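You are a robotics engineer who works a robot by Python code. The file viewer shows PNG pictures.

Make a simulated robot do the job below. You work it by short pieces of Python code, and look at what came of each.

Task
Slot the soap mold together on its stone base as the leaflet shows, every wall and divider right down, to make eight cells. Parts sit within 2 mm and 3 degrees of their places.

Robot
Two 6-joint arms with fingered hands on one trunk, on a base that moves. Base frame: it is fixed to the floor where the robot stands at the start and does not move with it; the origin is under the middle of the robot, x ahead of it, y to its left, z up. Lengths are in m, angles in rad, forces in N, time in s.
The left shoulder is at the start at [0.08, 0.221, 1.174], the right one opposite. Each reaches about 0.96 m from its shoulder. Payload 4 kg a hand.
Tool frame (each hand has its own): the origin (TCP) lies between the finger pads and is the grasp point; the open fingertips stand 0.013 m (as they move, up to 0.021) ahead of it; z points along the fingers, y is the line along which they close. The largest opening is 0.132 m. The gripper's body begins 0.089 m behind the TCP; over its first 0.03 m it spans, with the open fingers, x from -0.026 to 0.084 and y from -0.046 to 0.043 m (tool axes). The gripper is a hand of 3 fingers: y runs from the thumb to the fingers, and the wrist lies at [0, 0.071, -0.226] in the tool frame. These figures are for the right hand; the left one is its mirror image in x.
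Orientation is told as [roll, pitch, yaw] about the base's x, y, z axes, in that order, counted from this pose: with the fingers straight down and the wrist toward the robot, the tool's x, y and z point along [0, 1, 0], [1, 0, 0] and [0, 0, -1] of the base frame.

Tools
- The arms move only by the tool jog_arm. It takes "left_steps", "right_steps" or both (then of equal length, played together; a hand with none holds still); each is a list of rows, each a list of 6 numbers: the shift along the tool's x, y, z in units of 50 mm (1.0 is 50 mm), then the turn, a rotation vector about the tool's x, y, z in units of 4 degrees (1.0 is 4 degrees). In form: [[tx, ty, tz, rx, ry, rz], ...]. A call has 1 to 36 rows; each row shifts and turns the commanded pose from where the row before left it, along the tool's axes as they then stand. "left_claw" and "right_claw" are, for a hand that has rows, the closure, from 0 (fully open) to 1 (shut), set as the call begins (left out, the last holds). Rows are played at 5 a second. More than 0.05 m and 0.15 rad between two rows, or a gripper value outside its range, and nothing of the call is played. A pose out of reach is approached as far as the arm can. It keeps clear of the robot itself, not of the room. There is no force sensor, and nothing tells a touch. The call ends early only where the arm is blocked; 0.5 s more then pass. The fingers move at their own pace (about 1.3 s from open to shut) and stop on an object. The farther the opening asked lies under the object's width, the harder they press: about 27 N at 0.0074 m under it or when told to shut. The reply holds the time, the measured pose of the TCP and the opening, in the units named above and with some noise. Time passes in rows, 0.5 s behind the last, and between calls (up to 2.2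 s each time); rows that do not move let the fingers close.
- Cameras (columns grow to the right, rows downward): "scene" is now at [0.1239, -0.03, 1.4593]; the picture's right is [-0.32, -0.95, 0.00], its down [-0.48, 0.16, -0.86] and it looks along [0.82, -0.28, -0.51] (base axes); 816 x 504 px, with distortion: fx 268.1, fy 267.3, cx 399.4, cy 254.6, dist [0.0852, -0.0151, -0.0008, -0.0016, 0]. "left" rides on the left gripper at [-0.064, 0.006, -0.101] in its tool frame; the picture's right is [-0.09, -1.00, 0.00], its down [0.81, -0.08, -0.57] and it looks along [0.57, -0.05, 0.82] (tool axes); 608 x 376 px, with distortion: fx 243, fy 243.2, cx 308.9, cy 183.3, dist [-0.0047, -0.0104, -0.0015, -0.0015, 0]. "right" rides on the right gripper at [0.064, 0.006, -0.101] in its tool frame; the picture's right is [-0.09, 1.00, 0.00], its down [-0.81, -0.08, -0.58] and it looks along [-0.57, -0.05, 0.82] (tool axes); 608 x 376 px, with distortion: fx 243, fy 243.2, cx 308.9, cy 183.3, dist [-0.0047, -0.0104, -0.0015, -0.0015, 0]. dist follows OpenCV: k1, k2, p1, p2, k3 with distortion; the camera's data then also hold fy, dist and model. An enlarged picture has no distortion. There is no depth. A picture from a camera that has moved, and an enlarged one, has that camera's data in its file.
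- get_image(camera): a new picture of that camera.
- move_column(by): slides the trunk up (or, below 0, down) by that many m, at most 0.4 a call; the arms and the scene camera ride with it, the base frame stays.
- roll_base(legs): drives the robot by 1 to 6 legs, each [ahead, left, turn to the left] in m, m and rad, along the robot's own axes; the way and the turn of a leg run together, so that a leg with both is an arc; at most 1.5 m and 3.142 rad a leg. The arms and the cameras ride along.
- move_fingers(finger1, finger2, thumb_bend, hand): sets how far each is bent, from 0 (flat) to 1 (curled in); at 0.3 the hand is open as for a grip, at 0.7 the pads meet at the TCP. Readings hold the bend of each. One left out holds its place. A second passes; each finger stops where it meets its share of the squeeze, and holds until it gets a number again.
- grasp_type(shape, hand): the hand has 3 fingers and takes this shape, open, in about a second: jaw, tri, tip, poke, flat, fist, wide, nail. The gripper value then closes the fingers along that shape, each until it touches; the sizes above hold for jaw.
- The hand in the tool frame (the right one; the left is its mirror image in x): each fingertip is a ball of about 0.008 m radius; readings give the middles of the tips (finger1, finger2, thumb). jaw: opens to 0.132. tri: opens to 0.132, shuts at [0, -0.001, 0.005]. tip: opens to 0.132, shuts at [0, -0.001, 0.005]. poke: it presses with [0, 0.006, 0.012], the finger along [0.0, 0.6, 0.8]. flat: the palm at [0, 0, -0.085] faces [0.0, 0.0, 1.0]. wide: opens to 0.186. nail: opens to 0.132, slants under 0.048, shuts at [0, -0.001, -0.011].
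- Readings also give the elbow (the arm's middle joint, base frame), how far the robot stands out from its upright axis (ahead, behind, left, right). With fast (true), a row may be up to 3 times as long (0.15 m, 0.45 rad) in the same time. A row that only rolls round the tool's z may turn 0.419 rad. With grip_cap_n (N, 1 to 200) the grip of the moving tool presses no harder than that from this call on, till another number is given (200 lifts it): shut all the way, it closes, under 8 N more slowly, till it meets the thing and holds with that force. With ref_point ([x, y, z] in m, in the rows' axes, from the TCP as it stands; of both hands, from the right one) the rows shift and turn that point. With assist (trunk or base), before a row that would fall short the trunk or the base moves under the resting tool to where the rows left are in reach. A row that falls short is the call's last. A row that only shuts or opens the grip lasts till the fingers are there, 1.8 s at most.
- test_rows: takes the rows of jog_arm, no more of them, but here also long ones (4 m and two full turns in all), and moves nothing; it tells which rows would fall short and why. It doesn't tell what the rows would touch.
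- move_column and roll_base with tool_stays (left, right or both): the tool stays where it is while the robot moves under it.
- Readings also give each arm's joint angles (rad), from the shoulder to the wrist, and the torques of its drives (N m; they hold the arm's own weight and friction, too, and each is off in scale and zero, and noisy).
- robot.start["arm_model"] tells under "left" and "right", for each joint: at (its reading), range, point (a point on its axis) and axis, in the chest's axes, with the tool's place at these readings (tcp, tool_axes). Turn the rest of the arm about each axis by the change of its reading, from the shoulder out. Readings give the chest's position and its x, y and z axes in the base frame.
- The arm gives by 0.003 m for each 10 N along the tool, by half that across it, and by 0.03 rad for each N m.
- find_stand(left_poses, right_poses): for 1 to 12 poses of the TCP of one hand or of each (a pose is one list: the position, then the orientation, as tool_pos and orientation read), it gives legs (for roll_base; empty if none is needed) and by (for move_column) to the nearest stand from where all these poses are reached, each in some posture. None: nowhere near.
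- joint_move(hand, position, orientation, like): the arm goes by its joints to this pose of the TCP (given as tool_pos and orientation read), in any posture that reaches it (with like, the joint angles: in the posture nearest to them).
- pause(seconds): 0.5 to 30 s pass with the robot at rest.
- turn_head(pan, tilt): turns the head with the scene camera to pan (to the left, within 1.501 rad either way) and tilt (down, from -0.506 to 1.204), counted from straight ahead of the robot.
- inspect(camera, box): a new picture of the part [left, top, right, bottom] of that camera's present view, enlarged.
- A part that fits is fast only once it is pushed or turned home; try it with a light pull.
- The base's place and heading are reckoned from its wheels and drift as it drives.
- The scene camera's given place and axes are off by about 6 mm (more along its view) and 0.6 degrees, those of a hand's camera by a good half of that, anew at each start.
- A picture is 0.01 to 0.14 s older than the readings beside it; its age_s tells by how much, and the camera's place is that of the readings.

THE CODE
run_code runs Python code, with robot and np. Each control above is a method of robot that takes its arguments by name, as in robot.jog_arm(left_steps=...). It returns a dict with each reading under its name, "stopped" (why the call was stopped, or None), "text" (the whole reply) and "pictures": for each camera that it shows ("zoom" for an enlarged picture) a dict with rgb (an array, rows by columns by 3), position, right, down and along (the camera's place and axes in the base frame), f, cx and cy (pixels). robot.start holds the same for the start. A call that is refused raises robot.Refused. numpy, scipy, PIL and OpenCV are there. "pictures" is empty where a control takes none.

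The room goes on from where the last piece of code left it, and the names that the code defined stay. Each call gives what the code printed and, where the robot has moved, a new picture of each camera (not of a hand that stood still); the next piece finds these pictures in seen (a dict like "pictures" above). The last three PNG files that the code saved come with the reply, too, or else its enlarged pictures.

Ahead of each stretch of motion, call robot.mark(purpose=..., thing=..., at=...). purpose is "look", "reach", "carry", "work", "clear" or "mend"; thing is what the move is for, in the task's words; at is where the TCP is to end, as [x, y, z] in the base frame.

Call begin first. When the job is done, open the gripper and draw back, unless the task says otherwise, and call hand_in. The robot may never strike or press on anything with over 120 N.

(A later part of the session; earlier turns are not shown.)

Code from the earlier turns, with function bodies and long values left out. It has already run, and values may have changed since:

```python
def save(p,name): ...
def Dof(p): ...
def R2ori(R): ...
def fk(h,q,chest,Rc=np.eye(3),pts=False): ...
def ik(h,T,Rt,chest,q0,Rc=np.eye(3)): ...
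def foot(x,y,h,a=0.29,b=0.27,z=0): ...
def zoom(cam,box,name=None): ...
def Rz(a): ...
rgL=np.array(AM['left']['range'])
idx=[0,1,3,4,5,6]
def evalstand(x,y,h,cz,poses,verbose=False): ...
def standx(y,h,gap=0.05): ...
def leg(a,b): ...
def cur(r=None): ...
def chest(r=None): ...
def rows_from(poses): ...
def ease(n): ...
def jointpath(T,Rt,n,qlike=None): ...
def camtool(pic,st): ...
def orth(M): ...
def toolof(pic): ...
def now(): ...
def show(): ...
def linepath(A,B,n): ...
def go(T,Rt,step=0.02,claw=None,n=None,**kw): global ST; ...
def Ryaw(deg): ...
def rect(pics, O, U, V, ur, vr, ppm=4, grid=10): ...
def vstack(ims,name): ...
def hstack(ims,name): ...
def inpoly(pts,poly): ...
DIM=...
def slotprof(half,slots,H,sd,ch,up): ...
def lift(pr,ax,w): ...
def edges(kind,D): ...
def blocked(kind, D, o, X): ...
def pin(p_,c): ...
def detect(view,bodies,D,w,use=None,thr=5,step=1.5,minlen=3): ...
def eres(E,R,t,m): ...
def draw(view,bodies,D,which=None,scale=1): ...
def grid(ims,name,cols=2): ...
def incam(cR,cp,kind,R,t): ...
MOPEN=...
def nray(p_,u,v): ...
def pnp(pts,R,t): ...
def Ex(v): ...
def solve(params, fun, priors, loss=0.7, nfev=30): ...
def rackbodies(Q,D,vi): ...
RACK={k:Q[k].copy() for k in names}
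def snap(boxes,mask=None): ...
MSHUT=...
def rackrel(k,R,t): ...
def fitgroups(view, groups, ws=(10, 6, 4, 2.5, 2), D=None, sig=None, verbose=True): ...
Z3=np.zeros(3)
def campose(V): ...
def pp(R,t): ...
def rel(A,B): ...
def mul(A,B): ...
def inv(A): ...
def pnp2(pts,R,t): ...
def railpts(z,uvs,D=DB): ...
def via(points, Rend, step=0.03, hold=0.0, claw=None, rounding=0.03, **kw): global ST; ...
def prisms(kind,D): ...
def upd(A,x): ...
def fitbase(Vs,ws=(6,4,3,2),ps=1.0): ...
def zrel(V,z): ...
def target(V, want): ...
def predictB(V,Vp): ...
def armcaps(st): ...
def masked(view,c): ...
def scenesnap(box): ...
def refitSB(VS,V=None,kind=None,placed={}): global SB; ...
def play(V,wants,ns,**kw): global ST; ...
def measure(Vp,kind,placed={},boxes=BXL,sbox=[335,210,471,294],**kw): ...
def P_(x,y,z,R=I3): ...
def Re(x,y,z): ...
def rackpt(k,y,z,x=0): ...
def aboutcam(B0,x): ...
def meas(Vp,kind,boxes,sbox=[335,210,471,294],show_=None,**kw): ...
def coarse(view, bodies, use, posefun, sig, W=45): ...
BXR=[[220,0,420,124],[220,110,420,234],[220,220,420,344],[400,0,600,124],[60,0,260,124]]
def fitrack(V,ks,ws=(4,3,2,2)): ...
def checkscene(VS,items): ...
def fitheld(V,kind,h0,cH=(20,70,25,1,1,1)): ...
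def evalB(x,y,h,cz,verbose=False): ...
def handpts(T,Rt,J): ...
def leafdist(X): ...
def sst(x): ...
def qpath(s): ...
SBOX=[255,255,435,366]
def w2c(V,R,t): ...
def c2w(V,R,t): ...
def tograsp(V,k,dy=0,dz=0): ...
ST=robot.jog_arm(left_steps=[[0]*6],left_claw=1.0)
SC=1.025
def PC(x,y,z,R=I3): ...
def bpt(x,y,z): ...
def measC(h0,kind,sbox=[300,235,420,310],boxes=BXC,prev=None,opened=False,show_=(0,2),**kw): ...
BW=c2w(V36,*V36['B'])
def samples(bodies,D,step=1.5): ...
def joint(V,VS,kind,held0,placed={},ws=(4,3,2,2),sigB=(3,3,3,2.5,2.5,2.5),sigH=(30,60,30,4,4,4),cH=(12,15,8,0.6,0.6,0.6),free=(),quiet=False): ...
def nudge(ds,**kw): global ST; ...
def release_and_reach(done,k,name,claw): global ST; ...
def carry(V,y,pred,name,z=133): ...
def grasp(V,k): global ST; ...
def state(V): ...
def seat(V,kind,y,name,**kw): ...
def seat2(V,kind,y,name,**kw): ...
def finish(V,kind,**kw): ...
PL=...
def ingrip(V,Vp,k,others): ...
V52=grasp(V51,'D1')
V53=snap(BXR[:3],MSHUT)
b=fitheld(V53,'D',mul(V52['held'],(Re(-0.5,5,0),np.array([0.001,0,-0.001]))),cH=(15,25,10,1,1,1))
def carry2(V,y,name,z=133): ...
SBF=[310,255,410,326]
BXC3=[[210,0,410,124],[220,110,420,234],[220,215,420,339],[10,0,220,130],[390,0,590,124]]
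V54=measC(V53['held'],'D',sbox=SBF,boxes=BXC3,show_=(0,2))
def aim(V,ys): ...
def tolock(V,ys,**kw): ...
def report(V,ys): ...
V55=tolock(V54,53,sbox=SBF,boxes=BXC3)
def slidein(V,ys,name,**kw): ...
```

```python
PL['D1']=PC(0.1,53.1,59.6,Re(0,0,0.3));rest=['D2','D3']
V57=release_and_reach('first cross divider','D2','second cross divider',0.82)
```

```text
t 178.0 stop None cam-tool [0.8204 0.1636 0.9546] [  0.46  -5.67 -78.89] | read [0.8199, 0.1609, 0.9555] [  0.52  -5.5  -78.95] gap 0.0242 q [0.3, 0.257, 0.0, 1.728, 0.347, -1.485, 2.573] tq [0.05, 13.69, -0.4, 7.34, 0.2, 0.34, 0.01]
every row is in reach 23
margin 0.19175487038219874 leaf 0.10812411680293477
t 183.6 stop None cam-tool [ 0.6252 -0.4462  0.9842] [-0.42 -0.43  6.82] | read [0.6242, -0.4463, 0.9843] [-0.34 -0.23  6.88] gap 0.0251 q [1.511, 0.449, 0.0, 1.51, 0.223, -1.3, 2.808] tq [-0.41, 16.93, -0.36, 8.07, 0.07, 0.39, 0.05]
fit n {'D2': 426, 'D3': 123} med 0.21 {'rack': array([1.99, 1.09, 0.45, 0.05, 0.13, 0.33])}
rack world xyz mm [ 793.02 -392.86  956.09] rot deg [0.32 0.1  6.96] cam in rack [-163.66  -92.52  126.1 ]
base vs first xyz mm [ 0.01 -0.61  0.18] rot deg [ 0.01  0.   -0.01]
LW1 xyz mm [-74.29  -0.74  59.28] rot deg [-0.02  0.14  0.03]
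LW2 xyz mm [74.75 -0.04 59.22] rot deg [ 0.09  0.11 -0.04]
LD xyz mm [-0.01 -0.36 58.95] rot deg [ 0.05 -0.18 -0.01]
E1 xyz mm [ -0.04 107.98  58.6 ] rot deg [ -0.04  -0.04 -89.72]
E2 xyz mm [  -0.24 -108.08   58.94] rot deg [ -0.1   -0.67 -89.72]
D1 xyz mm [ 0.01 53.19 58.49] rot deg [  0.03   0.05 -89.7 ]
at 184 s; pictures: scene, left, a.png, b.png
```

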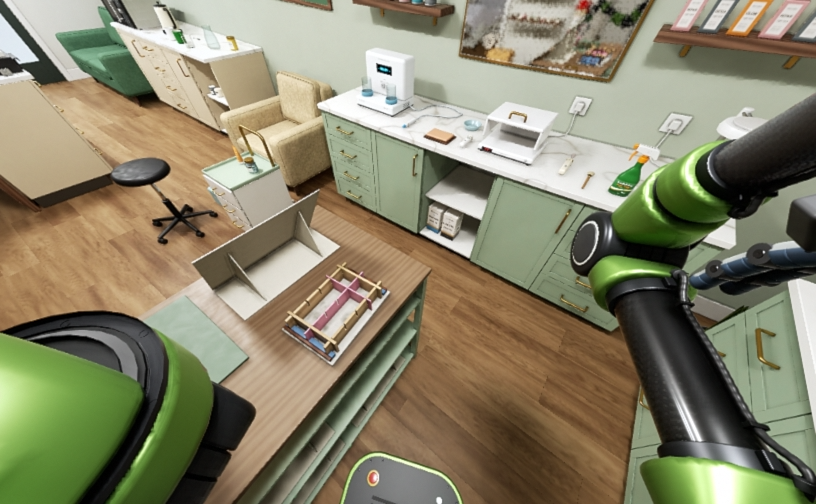

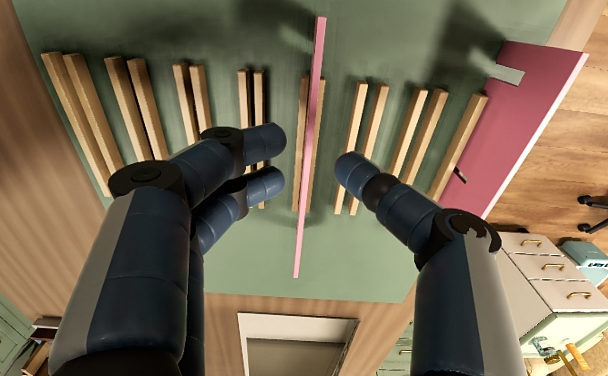

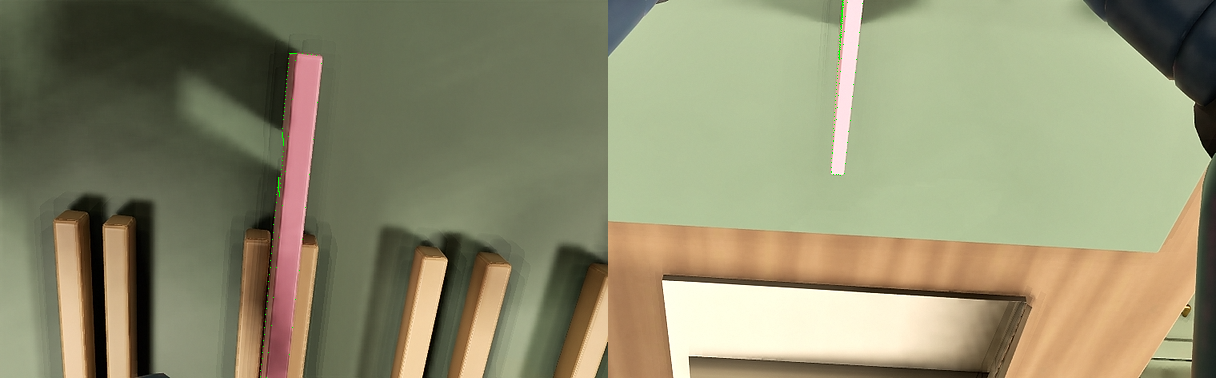

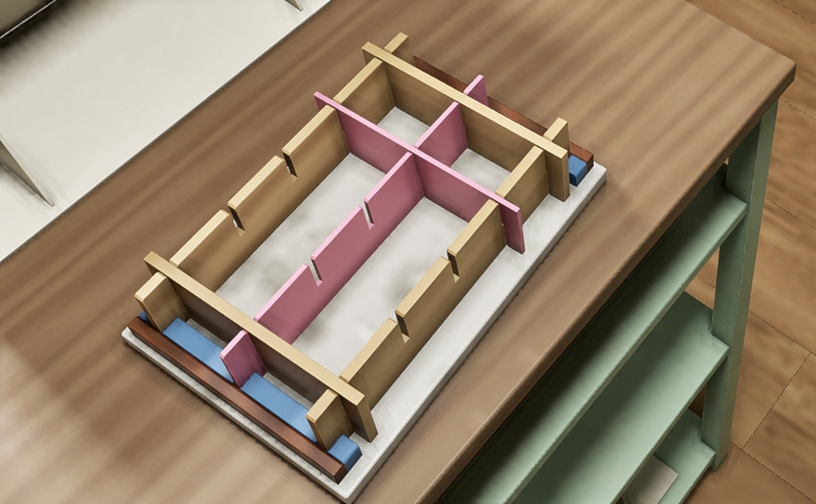

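```python
V58=grasp(V57,'D2')
V58['held']=mul(V58['rack'],P_(RACK['D2'][0]+1.0,0,0.5))
pic,h0=carry(V58,0,Re(-0.7,5,0.2),'second cross divider')
def bestheld(h0):
    V=snap(BXR[:3],MSHUT);best=None
    for ln in (-4,0,3):
        fitheld(V,'D',mul(h0,(Re(0,ln,0),Z3)),cH=(15,20,15,1.2,0.8,0.8));m=detect(V,{'h':('D',*V['held'])},DIM,1.5)['h']
        r_=eres(edges('D',DIM),*V['held'],m);tot=sum(len(s[1]) for s in samples({'h':('D',*V['held'])},DIM));sc=(np.abs(r_)<0.6).sum()
        print(ln,sc,tot,pp(*rel(h0,V['held'])))
        if best is None or sc>best[0]: best=(sc,V['held'])
    return best[1]
SBM=[295,268,395,339]
V59=measC(bestheld(h0),'D',sbox=SBM,boxes=BXC3,show_=(0,2));report(V59,0)
```

```text
t 184.6 stop None cam-tool [ 0.6239 -0.4453  0.9473] [0.19 0.22 7.16] | read [0.6242, -0.4454, 0.9488] [0.11 0.46 7.28] gap 0.0251 q [1.513, 0.419, 0.0, 1.447, 0.237, -1.199, 2.794] tq [0.24, 16.47, -0.55, 8.01, 0.17, 0.53, 0.01]
fit n {'D2': 403, 'D3': 93} med 0.26 {'rack': array([2.05, 0.97, 0.42, 0.04, 0.11, 0.37])}
rack world xyz mm [ 792.02 -393.83  955.78] rot deg [0.41 0.09 6.83] cam in rack [-162.    -92.16   89.89]
grip error [ 1.2 -0.6 -1.1]
t 186.4 stop None cam-tool [ 0.6242 -0.4454  0.947 ] [0.16 0.18 7.15] | read [0.6244, -0.4455, 0.9484] [0.23 0.23 7.22] gap 0.0022 q [1.513, 0.419, 0.0, 1.447, 0.237, -1.199, 2.794] tq [-0.22, 17.47, -0.55, 8.64, 0.15, 0.65, 0.05]
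[[-0.0121, 0.0082, 0.003], [0.0116, 0.0078, 0.0048], [0.0, -0.0071, 0.0033]]
fit n {'h': 582} med 0.17 {'held': array([8.15, 0.89, 0.32, 0.03, 0.09, 0.74])}
held rel rack xyz mm [-168.05    0.07   -0.98] rot deg [ 0.53  2.73 -0.11]
[0.8293 0.1111 1.0304] [  0.7935  -4.8529 -78.4664]
every row is in reach 27
margin 0.14589345008532684 leaf 0.11751356137213871
t 192.9 stop None cam-tool [0.8277 0.1121 1.0324] [  0.79  -4.69 -78.55] | read [0.8284, 0.1106, 1.0326] [  0.92  -4.58 -78.38] gap 0.0023 q [0.382, 0.239, 0.0, 1.998, 0.4, -1.731, 2.611] tq [0.48, 13.1, -0.57, 6.77, 0.31, 0.29, -0.02]
fit n {'h': 338} med 0.1 {'held': array([ 1.75, 30.21,  0.5 ,  0.03,  0.05,  0.27])}
-4 300 324 xyz mm [ 0.09 -0.05 -0.47] rot deg [ 0.11 -1.1   0.01]
fit n {'h': 339} med 0.08 {'held': array([2.09, 3.15, 0.5 , 0.03, 0.07, 0.28])}
0 514 610 xyz mm [ 0.09 -0.04 -0.45] rot deg [ 0.1  -0.5   0.01]
fit n {'h': 338} med 0.11 {'held': array([ 1.99, 72.33,  0.51,  0.03,  0.04,  0.28])}
3 445 562 xyz mm [ 0.1  -0.09 -0.52] rot deg [ 0.16 -0.37  0.01]
n [{'D1': 209, 'h': 623, 'B': 76, 'LD': 102, 'E1': 86, 'LW2': 247, 'E2': 93, 'LW1': 538}, {'D1': 168, 'LD': 399, 'h': 399, 'B': 171, 'E1': 206, 'LW2': 496, 'E2': 2, 'LW1': 127}] med 0.14 dB [ 0.4 -1.3 -0.7 -2.5 -0.7 -0.8] sH [1.63 0.83 0.37 0.02 0.05 0.24] dS [-0.4  0.1  0.6 -0.  -1.4  0.1]
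   LW1 xyz mm [-74.47  -0.41  59.59] rot deg [ 0.   -0.04 -0.01]
   LW2 xyz mm [74.64  0.24 59.62] rot deg [ 0.   -0.06 -0.01]
   LD xyz mm [ 0.01 -0.17 59.6 ] rot deg [ 0.   -0.33 -0.01]
   E1 xyz mm [  0.05 107.88  59.53] rot deg [  0.01   0.07 -89.74]
   E2 xyz mm [   0.04 -107.71   59.62] rot deg [  0.    -0.24 -89.7 ]
   D1 xyz mm [-0.   53.05 59.58] rot deg [ -0.     0.14 -89.71]
HELD [  0.95   1.74 135.17] bottom at slots [array([-73.41,   2.4 ,  75.12]), array([75.39,  3.05, 75.22])]
cross rot (about xB,yB,z) [ 0.94 -0.04  0.25] slip xyz mm [ 0.01 -0.02 -0.01] rot deg [ 0.02  1.3  -0.01]
ERR x(bottom) 0.92 y(mid) 2.35 yaw 0.00 lean 0.94 pitch -0.04 z 135.17
at 193 s; pictures: scene, left, c.png, a.png, b.png
```

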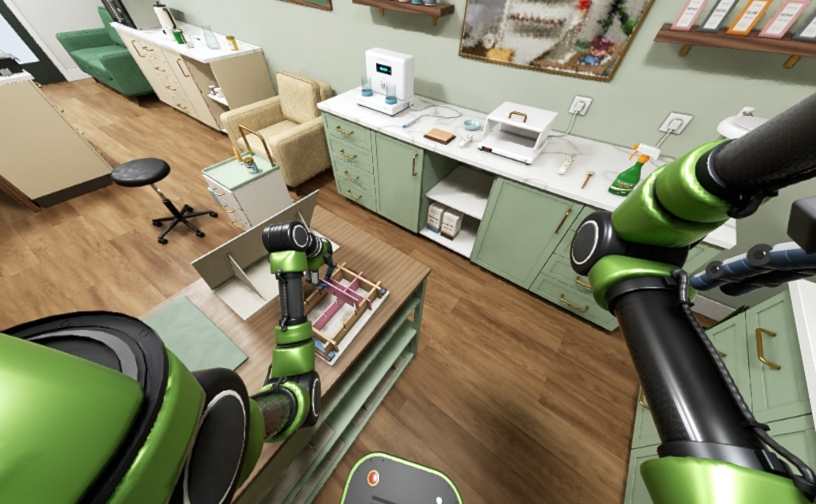

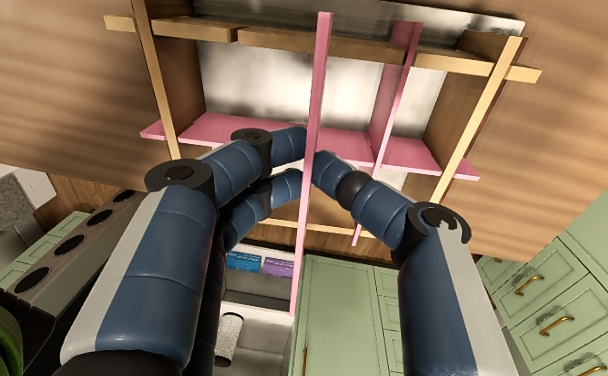

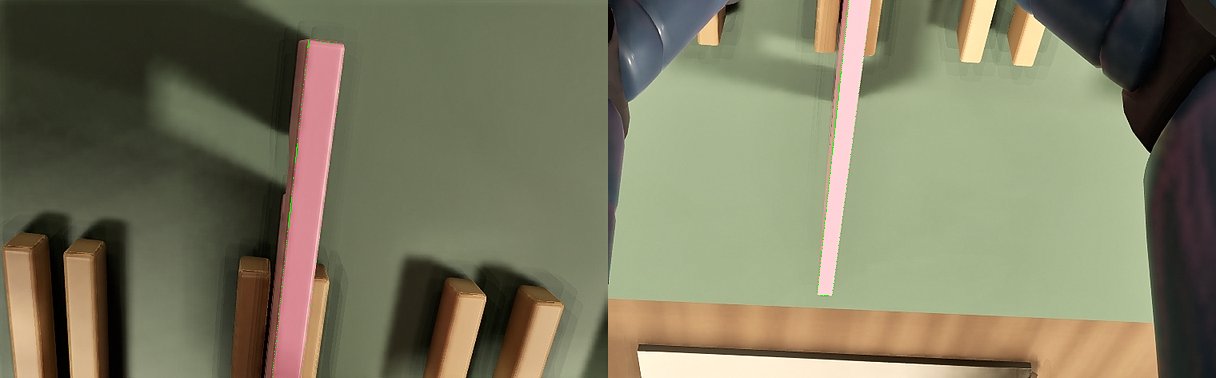

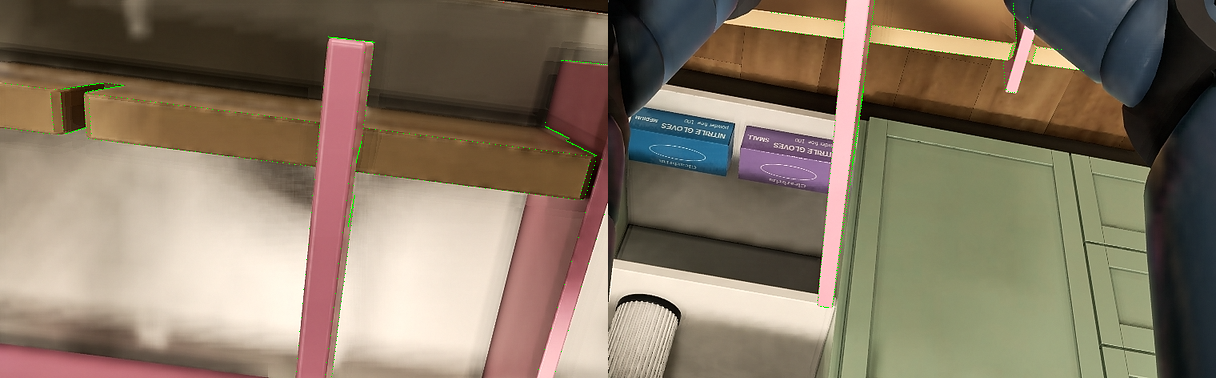

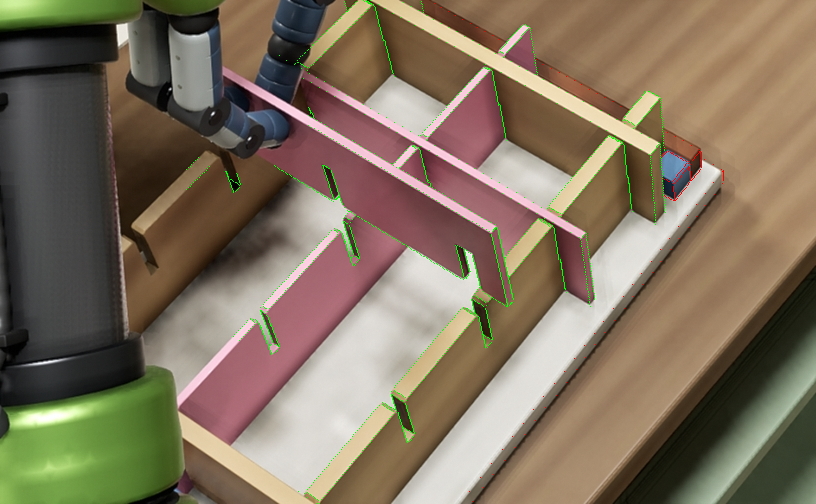

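```python
V60=tolock(V59,0,sbox=SBM,boxes=BXC3)
V61=slidein(V60,0,'second cross divider',sbox=SBM,boxes=BXC3)
```

```text
aim 0.06312848301788658 -0.11136622434942474 0.2501392689746276
t 195.0 stop None cam-tool [0.827  0.109  0.9907] [  0.59  -5.7  -78.39] | read [0.8291, 0.1085, 0.9905] [  0.63  -5.5  -78.44] gap 0.0023 q [0.38, 0.188, 0.0, 1.93, 0.382, -1.635, 2.564] tq [0.11, 11.83, -0.38, 7.32, 0.26, 0.39, -0.02]
n [{'D1': 170, 'LD': 28, 'h': 576, 'B': 50, 'E1': 117, 'LW2': 244, 'E2': 51, 'LW1': 517}, {'D1': 195, 'LD': 395, 'h': 322, 'B': 170, 'E1': 207, 'LW2': 462, 'E2': 2, 'LW1': 18}] med 0.14 dB [ 0.1 -0.9  1.4 -3.1 -1.   0.5] sH [2.24 0.86 0.36 0.03 0.06 0.26] dS [-0.7  0.2  0.5  0.1 -1.2  0.1]
HELD [ 0.15 -0.75 93.03] bottom at slots [array([-74.34,  -1.04,  33.15]), array([74.46, -0.44, 32.91])]
cross rot (about xB,yB,z) [0.   0.09 0.23] slip xyz mm [ 0.01 -0.04 -0.14] rot deg [ 0.05  0.06 -0.05]
ERR x(bottom) 0.00 y(mid) -0.71 yaw -0.03 lean 0.00 pitch 0.09 z 93.03
t 196.4 stop None cam-tool [0.8304 0.1092 0.9784] [  0.58  -5.69 -78.43] | read [0.8295, 0.1091, 0.9791] [  0.63  -5.5  -78.44] gap 0.0022 q [0.377, 0.175, 0.0, 1.909, 0.38, -1.602, 2.553] tq [-0.56, 11.29, -0.41, 7.68, 0.28, 0.34, 0.05]
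n [{'D1': 157, 'LD': 52, 'h': 617, 'B': 15, 'E1': 65, 'LW2': 264, 'E2': 43, 'LW1': 497}, {'D1': 181, 'LD': 395, 'h': 286, 'B': 167, 'E1': 205, 'LW2': 464, 'E2': 2, 'LW1': 6}] med 0.15 dB [ 0.6 -0.8  1.  -0.5 -2.   0.7] sH [1.53 0.97 0.41 0.03 0.08 0.23] dS [-0.8  0.1  0.7  0.2 -1.1  0. ]
HELD [ 0.71  0.15 80.47] bottom at slots [array([-74.08,  -0.89,  20.97]), array([74.71, -0.65, 19.99])]
cross rot (about xB,yB,z) [-0.88  0.38  0.09] slip xyz mm [-0.27 -0.07 -0.38] rot deg [-0.28 -0.86 -0.12]
ERR x(bottom) 0.03 y(mid) -0.30 yaw -0.16 lean -0.88 pitch 0.38 z 80.47
t 197.8 stop None cam-tool [0.8286 0.111  0.9569] [  0.62  -5.65 -78.46] | read [0.8289, 0.1087, 0.9562] [  0.63  -5.44 -78.44] gap 0.002 q [0.377, 0.155, 0.0, 1.866, 0.38, -1.543, 2.531] tq [-0.8, 10.33, -0.39, 6.41, 0.6, 0.18, 0.17]
n [{'D1': 133, 'LD': 162, 'h': 398, 'B': 24, 'E1': 43, 'LW2': 269, 'E2': 38, 'LW1': 424}, {'D1': 171, 'LD': 392, 'h': 242, 'B': 168, 'E1': 189, 'LW2': 480, 'E2': 5, 'LW1': 3}] med 0.13 dB [ 0.9 -2.4  0.  -1.9 -0.2  1. ] sH [1.73 2.19 0.44 0.03 0.07 0.24] dS [-0.6  0.   0.6  0.2 -0.9  0.2]
   LW1 xyz mm [-74.3   -0.19  59.6 ] rot deg [ 0.   -0.09  0.01]
   LW2 xyz mm [74.6   0.13 59.61] rot deg [-0.   -0.23  0.  ]
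   LD xyz mm [ 0.07  0.02 59.62] rot deg [ 0.   -0.29  0.  ]
   E1 xyz mm [  0.05 108.09  59.63] rot deg [ -0.    -0.04 -89.79]
   E2 xyz mm [  -0.07 -107.66   59.51] rot deg [  0.01  -0.4  -89.73]
   D1 xyz mm [ 0.05 52.88 59.52] rot deg [ -0.     0.18 -89.68]
HELD [ 0.52  0.34 59.74] bottom at slots [array([-73.95,  -0.48,  -0.18]), array([74.85, -0.29, -0.34])]
cross rot (about xB,yB,z) [-0.7   0.06  0.07] slip xyz mm [0.07 0.08 0.76] rot deg [ 0.36  0.16 -0.05]
at 198 s; pictures: scene, left, a.png, b.png
```

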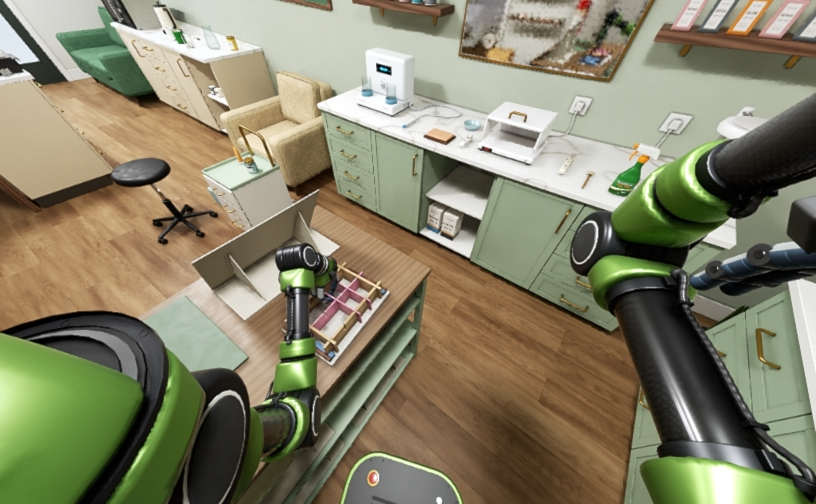

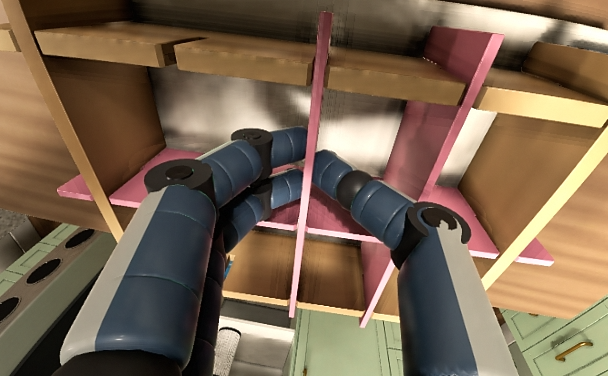

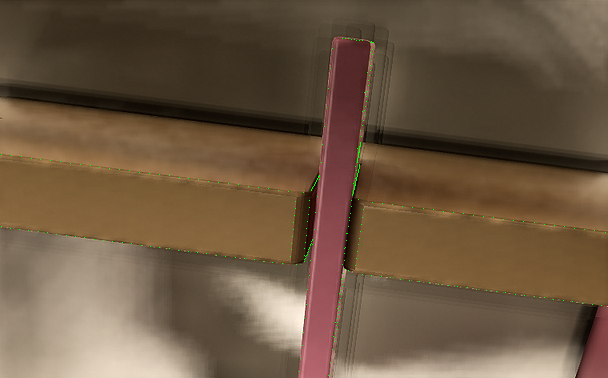

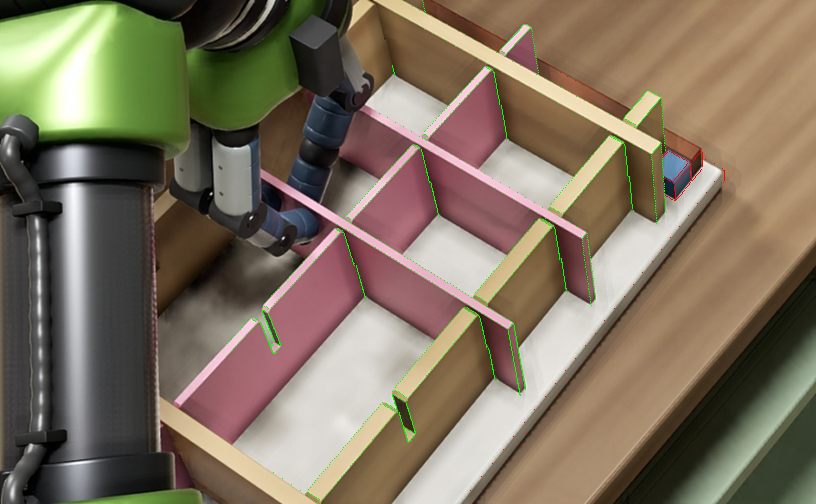

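```python
PL['D2']=PC(0.3,0.1,59.6,Re(-0.3,0,0.2));rest=['D3']
V62=release_and_reach('second cross divider','D3','third cross divider',0.82)
```

```text
t 199.0 stop None cam-tool [0.8296 0.1103 0.9547] [  0.62  -5.64 -78.54] | read [0.8294, 0.1104, 0.9547] [  0.63  -5.5  -78.44] gap 0.0247 q [0.375, 0.154, 0.0, 1.866, 0.38, -1.541, 2.531] tq [0.06, 11.52, -0.43, 7.61, 0.21, 0.32, 0.02]
every row is in reach 24
margin 0.15565768142072822 leaf 0.10674911624807662
t 204.9 stop None cam-tool [ 0.4968 -0.4607  0.9845] [-0.06 -0.39  6.93] | read [0.4953, -0.4622, 0.9829] [ 0.   -0.17  6.99] gap 0.025 q [1.445, 0.85, 0.0, 0.808, 0.211, -0.99, 2.812] tq [0.82, 23.62, -0.44, 7.73, 0.19, 0.55, -0.02]
fit n {'D3': 428} med 0.25 {'rack': array([3.2 , 1.18, 0.52, 0.05, 0.21, 0.6 ])}
rack world xyz mm [ 794.33 -393.15  957.28] rot deg [ 0.38 -0.06  6.89] cam in rack [-290.38  -91.77  125.5 ]
base vs first xyz mm [ 0.37 -0.64  0.29] rot deg [ 0.01  0.   -0.01]
LW1 xyz mm [-74.34  -0.3   59.08] rot deg [0.   0.15 0.03]
LW2 xyz mm [74.6   0.25 58.73] rot deg [ 0.1   0.11 -0.03]
LD xyz mm [-0.08  0.05 58.58] rot deg [ 0.08 -0.21 -0.  ]
E1 xyz mm [ -0.19 108.4   58.75] rot deg [ -0.1   -0.08 -89.75]
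E2 xyz mm [  -0.37 -107.63   58.66] rot deg [ -0.15  -0.72 -89.82]
D1 xyz mm [-0.13 53.33 58.3 ] rot deg [ -0.01   0.06 -89.68]
D2 xyz mm [ 0.23  0.52 58.5 ] rot deg [ -0.11  -0.33 -89.81]
at 205 s; pictures: scene, left, a.png, b.png
```

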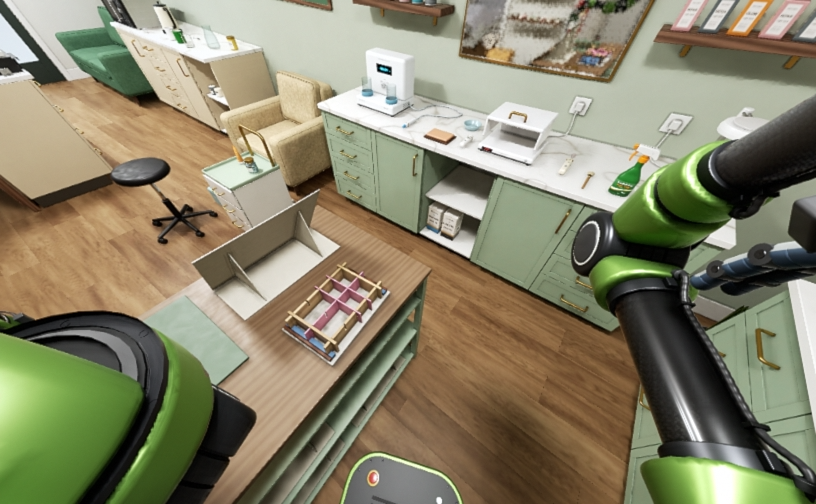

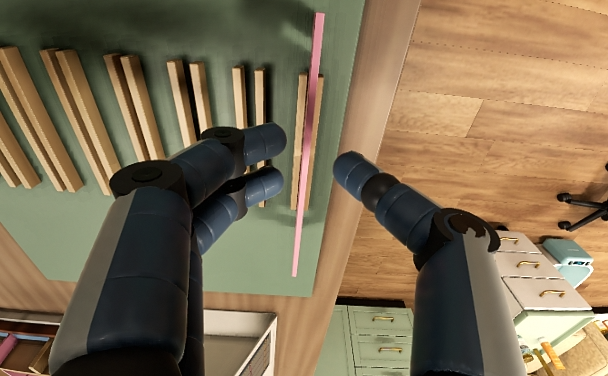

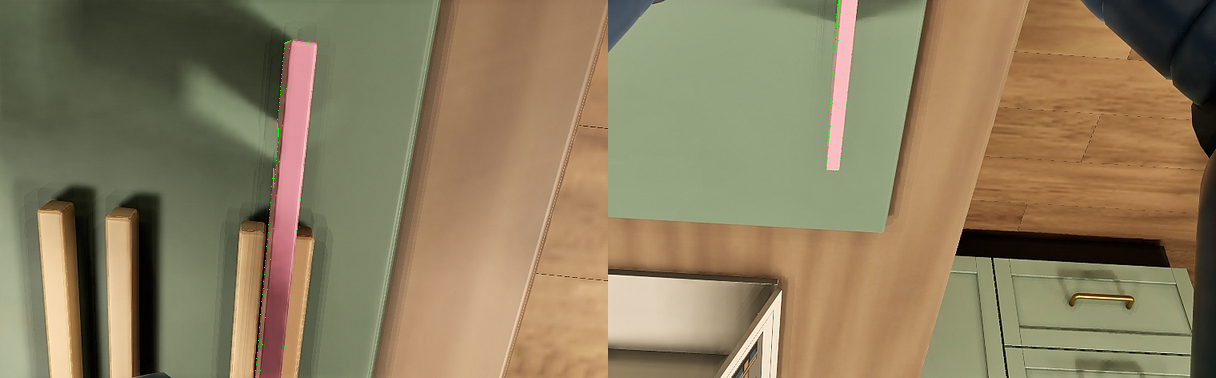

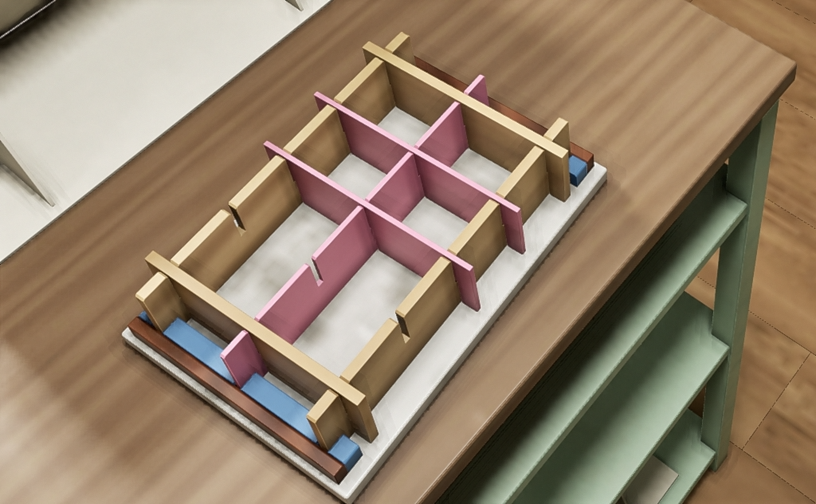

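```python
V63=grasp(V62,'D3')
V63['held']=mul(V63['rack'],P_(RACK['D3'][0]+1.0,0,0.5))
pic,h0=carry(V63,-53.8,Re(-0.7,5.6,0.2),'third cross divider')
SBL=[280,280,380,351]
V64=measC(bestheld(h0),'D',sbox=SBL,boxes=BXC3,show_=(0,2));report(V64,-53)
```

```text
t 206.0 stop None cam-tool [ 0.4966 -0.4614  0.948 ] [-0.02  0.19  6.96] | read [0.4963, -0.4607, 0.9473] [0.11 0.29 7.1 ] gap 0.025 q [1.447, 0.848, 0.0, 0.705, 0.236, -0.88, 2.779] tq [-0.01, 23.02, -0.5, 8.26, 0.11, 0.5, 0.01]
fit n {'D3': 407} med 0.26 {'rack': array([2.49, 1.09, 0.48, 0.05, 0.18, 0.44])}
rack world xyz mm [ 793.14 -394.57  956.5 ] rot deg [ 0.31 -0.03  6.87] cam in rack [-288.33  -91.73   90.29]
grip error [ 1.1 -0.1 -0.7]
t 207.6 stop None cam-tool [ 0.4968 -0.4615  0.9481] [-0.04  0.21  6.95] | read [0.4964, -0.4607, 0.9474] [0.11 0.46 7.05] gap 0.0005 q [1.447, 0.848, 0.0, 0.705, 0.236, -0.88, 2.779] tq [0.02, 23.19, -0.4, 7.97, 0.16, 0.59, 0.01]
[[-0.0113, 0.0072, 0.0045], [0.0112, 0.0075, 0.0045], [0.0, -0.009, 0.0036]]
fit n {'h': 544} med 0.29 {'held': array([2.53, 0.98, 0.43, 0.04, 0.08, 0.29])}
held rel rack xyz mm [-295.79   -0.01   -0.03] rot deg [ 0.08 -0.7  -0.16]
[0.8403 0.057  1.0307] [  0.7024  -5.3634 -78.7236]
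every row is in reach 29
margin 0.13908921355719328 leaf 0.11894139965953945
t 214.4 stop None cam-tool [0.841  0.0575 1.0306] [  0.46  -5.43 -78.83] | read [0.8395, 0.0551, 1.031] [  0.52  -5.44 -78.78] gap 0.0015 q [0.469, 0.147, 0.0, 2.119, 0.436, -1.796, 2.55] tq [0.52, 11.32, -0.42, 6.55, 0.31, 0.24, -0.03]
fit n {'h': 521} med 0.22 {'held': array([1.65, 1.16, 0.42, 0.03, 0.06, 0.26])}
-4 526 610 xyz mm [-0.19 -0.05  0.87] rot deg [-0.19 -2.62 -0.96]
fit n {'h': 450} med 0.35 {'held': array([2.01, 1.71, 0.47, 0.03, 0.06, 0.27])}
0 308 610 xyz mm [-0.18 -0.07  0.82] rot deg [-0.16  0.83 -1.01]
fit n {'h': 460} med 0.37 {'held': array([1.98, 1.7 , 0.47, 0.03, 0.06, 0.27])}
3 323 610 xyz mm [-0.18 -0.07  0.83] rot deg [-0.16  0.68 -1.01]
n [{'D1': 82, 'D2': 189, 'h': 600, 'B': 172, 'LD': 78, 'E1': 63, 'LW2': 272, 'E2': 94, 'LW1': 481}, {'D1': 201, 'D2': 207, 'LD': 338, 'h': 396, 'B': 172, 'E1': 150, 'LW2': 535, 'E2': 127, 'LW1': 99}] med 0.14 dB [-2.4 -0.5 -0.3 -0.  -0.6  0. ] sH [1.88 0.79 0.36 0.03 0.06 0.24] dS [-0.6  0.2  0.6  0.2 -1.1  0.2]
   LW1 xyz mm [-74.27  -0.04  59.58] rot deg [ 0.01 -0.14  0.01]
   LW2 xyz mm [74.56  0.24 59.6 ] rot deg [ 0.01 -0.06 -0.01]
   LD xyz mm [ 0.11  0.   59.61] rot deg [ 0.   -0.33  0.01]
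   E1 xyz mm [  0.02 108.16  59.65] rot deg [ -0.     0.01 -89.8 ]
   E2 xyz mm [  -0.05 -107.52   59.47] rot deg [  0.01  -0.71 -89.85]
   D1 xyz mm [ 0.1  53.01 59.54] rot deg [  0.01   0.11 -89.66]
   D2 xyz mm [ 0.47  0.35 59.62] rot deg [  0.    -0.28 -89.86]
HELD [  0.67 -52.52 133.53] bottom at slots [array([-74.17, -51.32,  74.09]), array([ 74.61, -53.47,  72.97])]
cross rot (about xB,yB,z) [ 0.11  0.43 -0.83] slip xyz mm [ 0.01 -0.03 -0.02] rot deg [ 0.02  2.67 -0.06]
ERR x(bottom) 0.09 y(mid) 0.47 yaw -0.94 lean 0.11 pitch 0.43 z 133.53
at 214 s; pictures: scene, left, c.png, a.png, b.png
```

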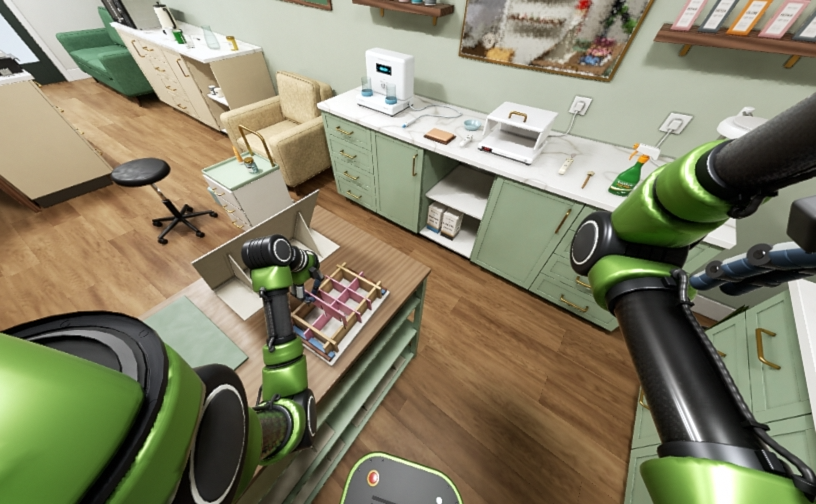

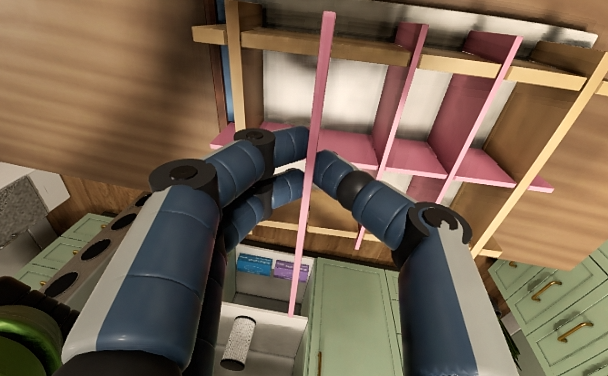

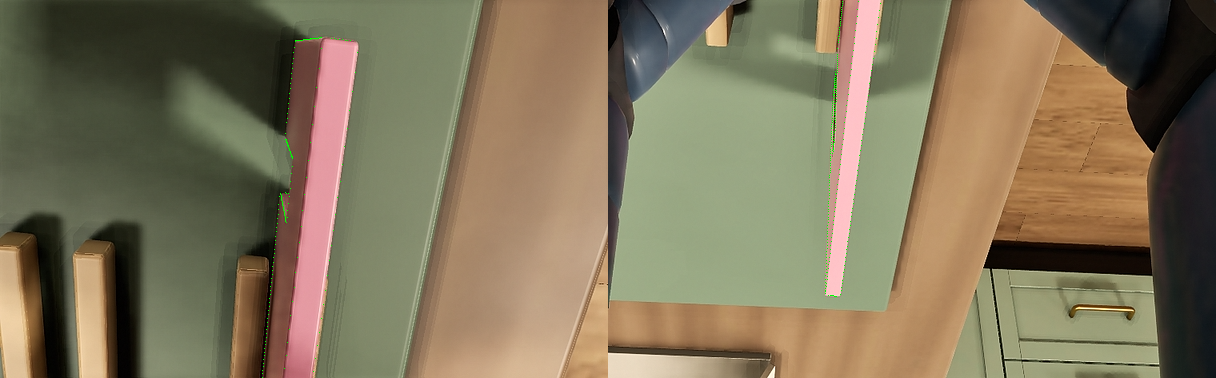

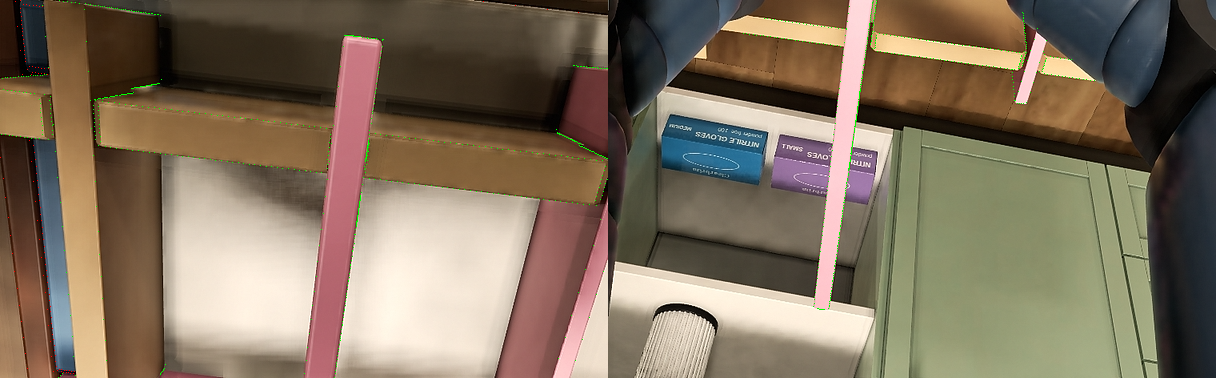

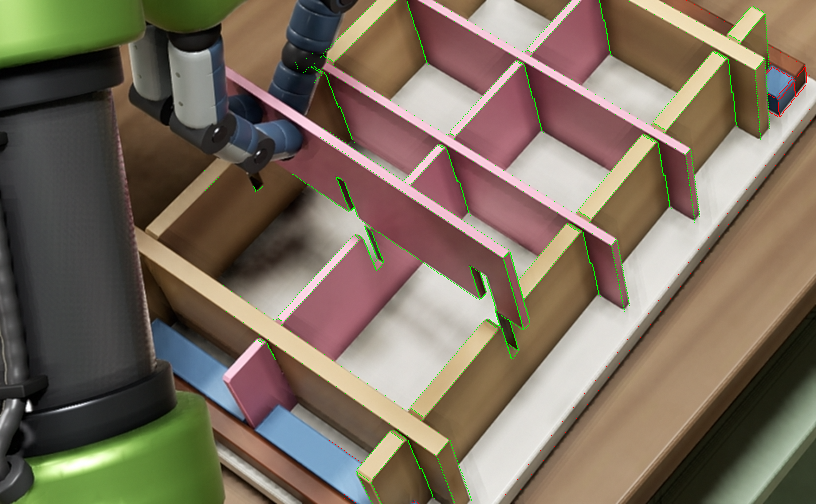

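```python
PL.update({'LW1':P_(-74.3,-0.1,59.6),'LW2':P_(74.55,0.25,59.6),'LD':P_(0.05,0,59.6,Re(0,-0.3,0))})
V65=tolock(V64,-53,sbox=SBL,boxes=BXC3)
V66=slidein(V65,-53,'third cross divider',sbox=SBL,boxes=BXC3)
```

```text
aim 0.13171904095715567 -52.93070469156149 0.10787147934235013
t 216.5 stop None cam-tool [0.8396 0.0558 0.9889] [  0.88  -5.39 -77.75] | read [0.8395, 0.055, 0.9898] [  0.97  -5.1  -77.64] gap 0.0013 q [0.476, 0.091, 0.0, 2.053, 0.429, -1.681, 2.513] tq [0.01, 9.68, -0.34, 7.36, 0.25, 0.4, 0.0]
n [{'D1': 115, 'D2': 216, 'h': 532, 'B': 96, 'LD': 22, 'E1': 21, 'LW2': 209, 'E2': 83, 'LW1': 436}, {'D1': 202, 'D2': 202, 'LD': 332, 'h': 339, 'B': 206, 'E1': 150, 'LW2': 518, 'E2': 131, 'LW1': 15}] med 0.14 dB [-0.1 -1.  -0.2 -1.1 -1.3 -0.6] sH [4.33 0.85 0.34 0.03 0.09 0.39] dS [-0.5  0.3  0.5  0.1 -1.1  0.3]
HELD [ -0.21 -52.76  92.89] bottom at slots [array([-74.23, -52.84,  32.41]), array([ 74.57, -52.31,  33.37])]
cross rot (about xB,yB,z) [ 0.17 -0.37  0.2 ] slip xyz mm [-0.06  0.03 -0.87] rot deg [ 0.41  0.13 -0.08]
ERR x(bottom) -0.04 y(mid) 0.48 yaw 0.07 lean 0.17 pitch -0.37 z 92.89
t 217.8 stop None cam-tool [0.8395 0.0567 0.9777] [  0.85  -5.28 -77.79] | read [0.8391, 0.0562, 0.9784] [  0.97  -5.1  -77.64] gap 0.0013 q [0.475, 0.075, 0.0, 2.033, 0.428, -1.649, 2.499] tq [-0.54, 9.52, -0.38, 7.04, 0.25, 0.4, 0.04]
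n [{'D1': 102, 'D2': 181, 'LD': 34, 'h': 534, 'B': 31, 'E1': 2, 'LW2': 237, 'E2': 76, 'LW1': 384}, {'D1': 201, 'D2': 188, 'LD': 344, 'h': 296, 'B': 224, 'E1': 150, 'LW2': 517, 'E2': 138, 'LW1': 13}] med 0.12 dB [-0.3  0.  -1.2 -1.4 -0.4  0.3] sH [0.72 0.83 0.36 0.02 0.04 0.22] dS [-0.6  0.2  0.5  0.2 -1.1  0.3]
HELD [  0.16 -52.71  81.4 ] bottom at slots [array([-74.2 , -52.45,  21.34]), array([ 74.6 , -52.19,  21.46])]
cross rot (about xB,yB,z) [ 0.37 -0.04  0.1 ] slip xyz mm [ 0.   -0.03  0.28] rot deg [-0.34  0.08 -0.12]
ERR x(bottom) -0.00 y(mid) 0.46 yaw -0.01 lean 0.37 pitch -0.04 z 81.40
t 219.5 stop None cam-tool [0.8397 0.0571 0.9565] [  0.86  -5.23 -77.75] | read [0.8409, 0.0557, 0.9549] [  0.92  -5.16 -77.69] gap 0.0015 q [0.473, 0.052, 0.0, 1.99, 0.426, -1.588, 2.471] tq [0.03, 8.2, -0.43, 5.7, 0.47, 0.21, 0.01]
n [{'D1': 64, 'D2': 173, 'LD': 191, 'h': 342, 'B': 25, 'LW2': 275, 'E2': 69, 'LW1': 366}, {'D1': 197, 'D2': 168, 'LD': 338, 'h': 276, 'B': 253, 'E1': 146, 'LW2': 528, 'E2': 133, 'LW1': 13}] med 0.14 dB [ 1.2 -1.7 -0.5 -1.5 -0.2  0.8] sH [1.73 5.3  0.5  0.03 0.06 0.24] dS [-0.7  0.3  0.3 -0.  -0.6  0.1]
   LW1 xyz mm [-74.29  -0.13  59.61] rot deg [-0.   -0.14  0.01]
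   LW2 xyz mm [74.7   0.14 59.64] rot deg [-0.   -0.22  0.01]
   LD xyz mm [ 0.16 -0.02 59.58] rot deg [ 0.   -0.34  0.01]
   E1 xyz mm [  0.12 108.07  59.61] rot deg [  0.    -0.   -89.79]
   E2 xyz mm [  -0.11 -107.67   59.49] rot deg [  0.01  -0.68 -89.81]
   D1 xyz mm [ 0.13 53.06 59.58] rot deg [ -0.     0.07 -89.7 ]
   D2 xyz mm [ 0.45 -0.07 59.55] rot deg [ -0.01  -0.11 -89.83]
HELD [  0.4  -52.69  59.79] bottom at slots [array([-73.97, -52.93,  -0.24]), array([ 74.83, -52.74,  -0.17])]
cross rot (about xB,yB,z) [-0.14 -0.03  0.07] slip xyz mm [-0.08  0.1  -0.22] rot deg [ 0.07 -0.48 -0.02]
at 220 s; pictures: scene, left, a.png, b.png
```

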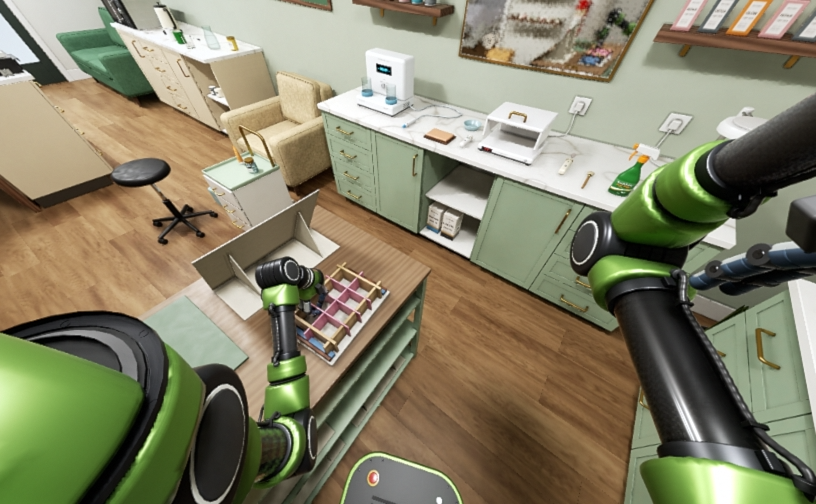

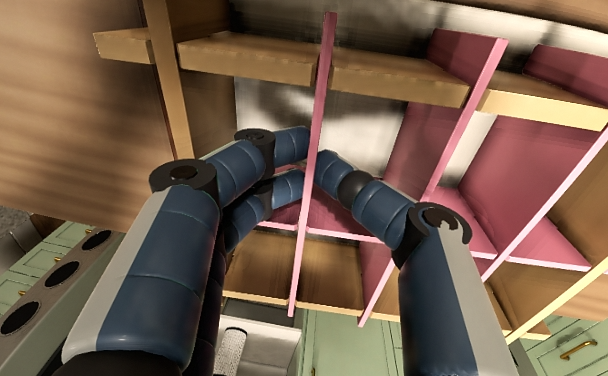

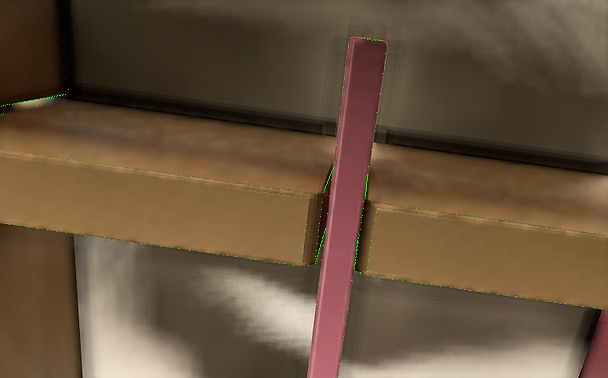

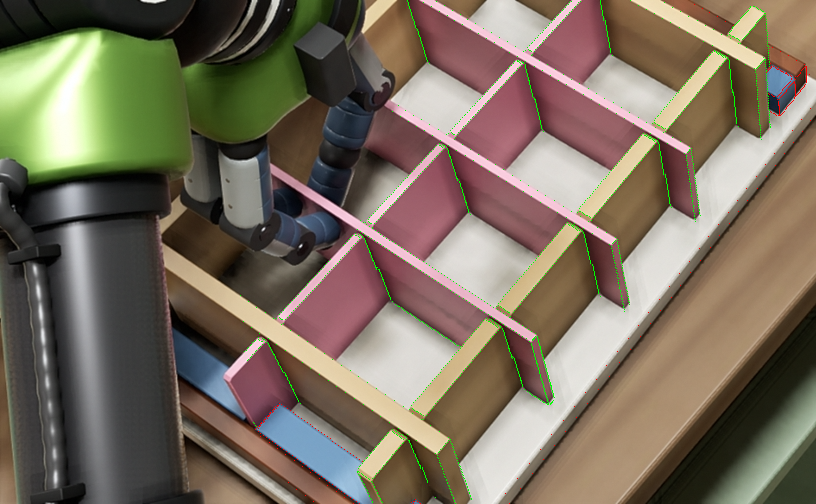

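```python
PL['D3']=PC(0.3,-52.8,59.6,Re(0,0,0.1))
end=np.array([0.82,-0.23,1.09]);robot.mark(purpose='clear',thing='third cross divider',at=end.tolist())
ST=robot.jog_arm(left_steps=[[0]*6],left_claw=0.82);show()
T,Rt=now();go(T-Rt[:,2]*0.08,Rt,step=0.018)
Vf=snap([[10,0,220,130],[200,0,410,130],[390,0,600,130],[390,100,600,230],[220,200,420,324]],MOPEN)
Re_=Ryaw(-50)
print(via([end],Re_,step=0.03,test=True)[0])
via([end],Re_,step=0.03,claw=0.0)
VS=scenesnap(SBOX);b=checkscene(VS,PL);save(VS['full'],'a.png')
joint(Vf,None,None,None,PL,free=list(PL))
save(zoom('scene',[275,305,375,368]),'b.png');save(zoom('scene',[310,255,410,318]),'c.png')
```

```text
t 220.8 stop None cam-tool [0.8399 0.0559 0.9551] [  0.92  -5.27 -77.65] | read [0.8398, 0.0549, 0.9524] [  0.97  -5.1  -77.69] gap 0.0241 q [0.475, 0.051, 0.0, 1.988, 0.426, -1.587, 2.471] tq [-0.14, 9.89, -0.49, 7.36, 0.24, 0.32, 0.03]
t 222.3 stop None cam-tool [0.8363 0.0646 1.0351] [  0.94  -5.35 -77.67] | read [0.8363, 0.0618, 1.0338] [  1.03  -5.04 -77.75] gap 0.0252 q [0.463, 0.166, 0.0, 2.105, 0.433, -1.792, 2.576] tq [0.37, 11.37, -0.43, 6.48, 0.3, 0.26, 0.05]
left hand would fall short: row 11 (row 11: joint 5 at its end (1 is at the shoulder); short by 0.008 m and 0.017 rad; the last pose is in reach with the trunk moved by 0.05 m; with assist the robot looks for a place from which the rows are in reach)
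left fingertips at the last pose, as now bent (base frame): [[0.824, -0.255, 1.084], [0.841, -0.239, 1.084], [0.806, -0.216, 1.085]]
t 224.8 stop None cam-tool [ 0.8183 -0.2244  1.0859] [ -0.15   0.3  -50.74] | read [0.8191, -0.2253, 1.0858] [  0.     0.46 -50.71] gap 0.1319 q [1.311, 0.079, 0.0, 2.388, 0.714, -2.011, 2.459] tq [0.08, 8.89, -0.42, 5.45, 0.2, 0.27, 0.06]
base vs first xyz mm [-0.44 -0.88  0.25] rot deg [ 0.01  0.   -0.01]
LW1 xyz mm [-74.17  -0.41  59.25] rot deg [-0.02  0.11  0.05]
LW2 xyz mm [74.67  0.1  59.11] rot deg [0.04 0.03 0.02]
LD xyz mm [ 0.21 -0.2  59.15] rot deg [-0.01 -0.2   0.04]
E1 xyz mm [ -0.02 108.23  58.92] rot deg [ -0.07  -0.17 -89.79]
E2 xyz mm [  -0.04 -107.75   59.16] rot deg [ -0.13  -0.85 -89.84]
D1 xyz mm [ 0.07 53.12 58.64] rot deg [  0.01   0.01 -89.69]
D2 xyz mm [ 0.44  0.17 58.5 ] rot deg [ -0.    -0.24 -89.86]
D3 xyz mm [  0.35 -53.13  58.53] rot deg [ -0.06  -0.12 -89.93]
n [{'D1': 189, 'D3': 177, 'D2': 246, 'LD': 177, 'B': 266, 'E1': 252, 'LW2': 227, 'E2': 78, 'LW1': 558}, {}] med 0.16 dB [-0.6 -0.8  2.  -1.5 -0.5  1.3] sH [30. 60. 30.  4.  4.  4.] dS [0. 0. 0. 0. 0. 0.]
   LW1 xyz mm [-74.35   0.43  59.07] rot deg [ 0.04 -0.05 -0.  ]
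   LW2 xyz mm [74.95  0.62 58.94] rot deg [ 0.   -0.75  0.  ]
   LD xyz mm [-0.11  0.14 59.58] rot deg [ 0.03 -0.62  0.01]
   E1 xyz mm [ -0.04 107.83  60.04] rot deg [  0.06   0.35 -89.84]
   E2 xyz mm [  -0.29 -107.07   59.35] rot deg [  0.04  -0.37 -89.88]
   D1 xyz mm [ 0.02 53.34 59.26] rot deg [  0.01   0.36 -89.66]
   D2 xyz mm [ 0.23  0.43 59.34] rot deg [  0.13   0.11 -89.94]
   D3 xyz mm [  0.02 -52.82  59.2 ] rot deg [  0.3    0.01 -89.93]
at 225 s; pictures: scene, left, a.png, b.png, c.png
```

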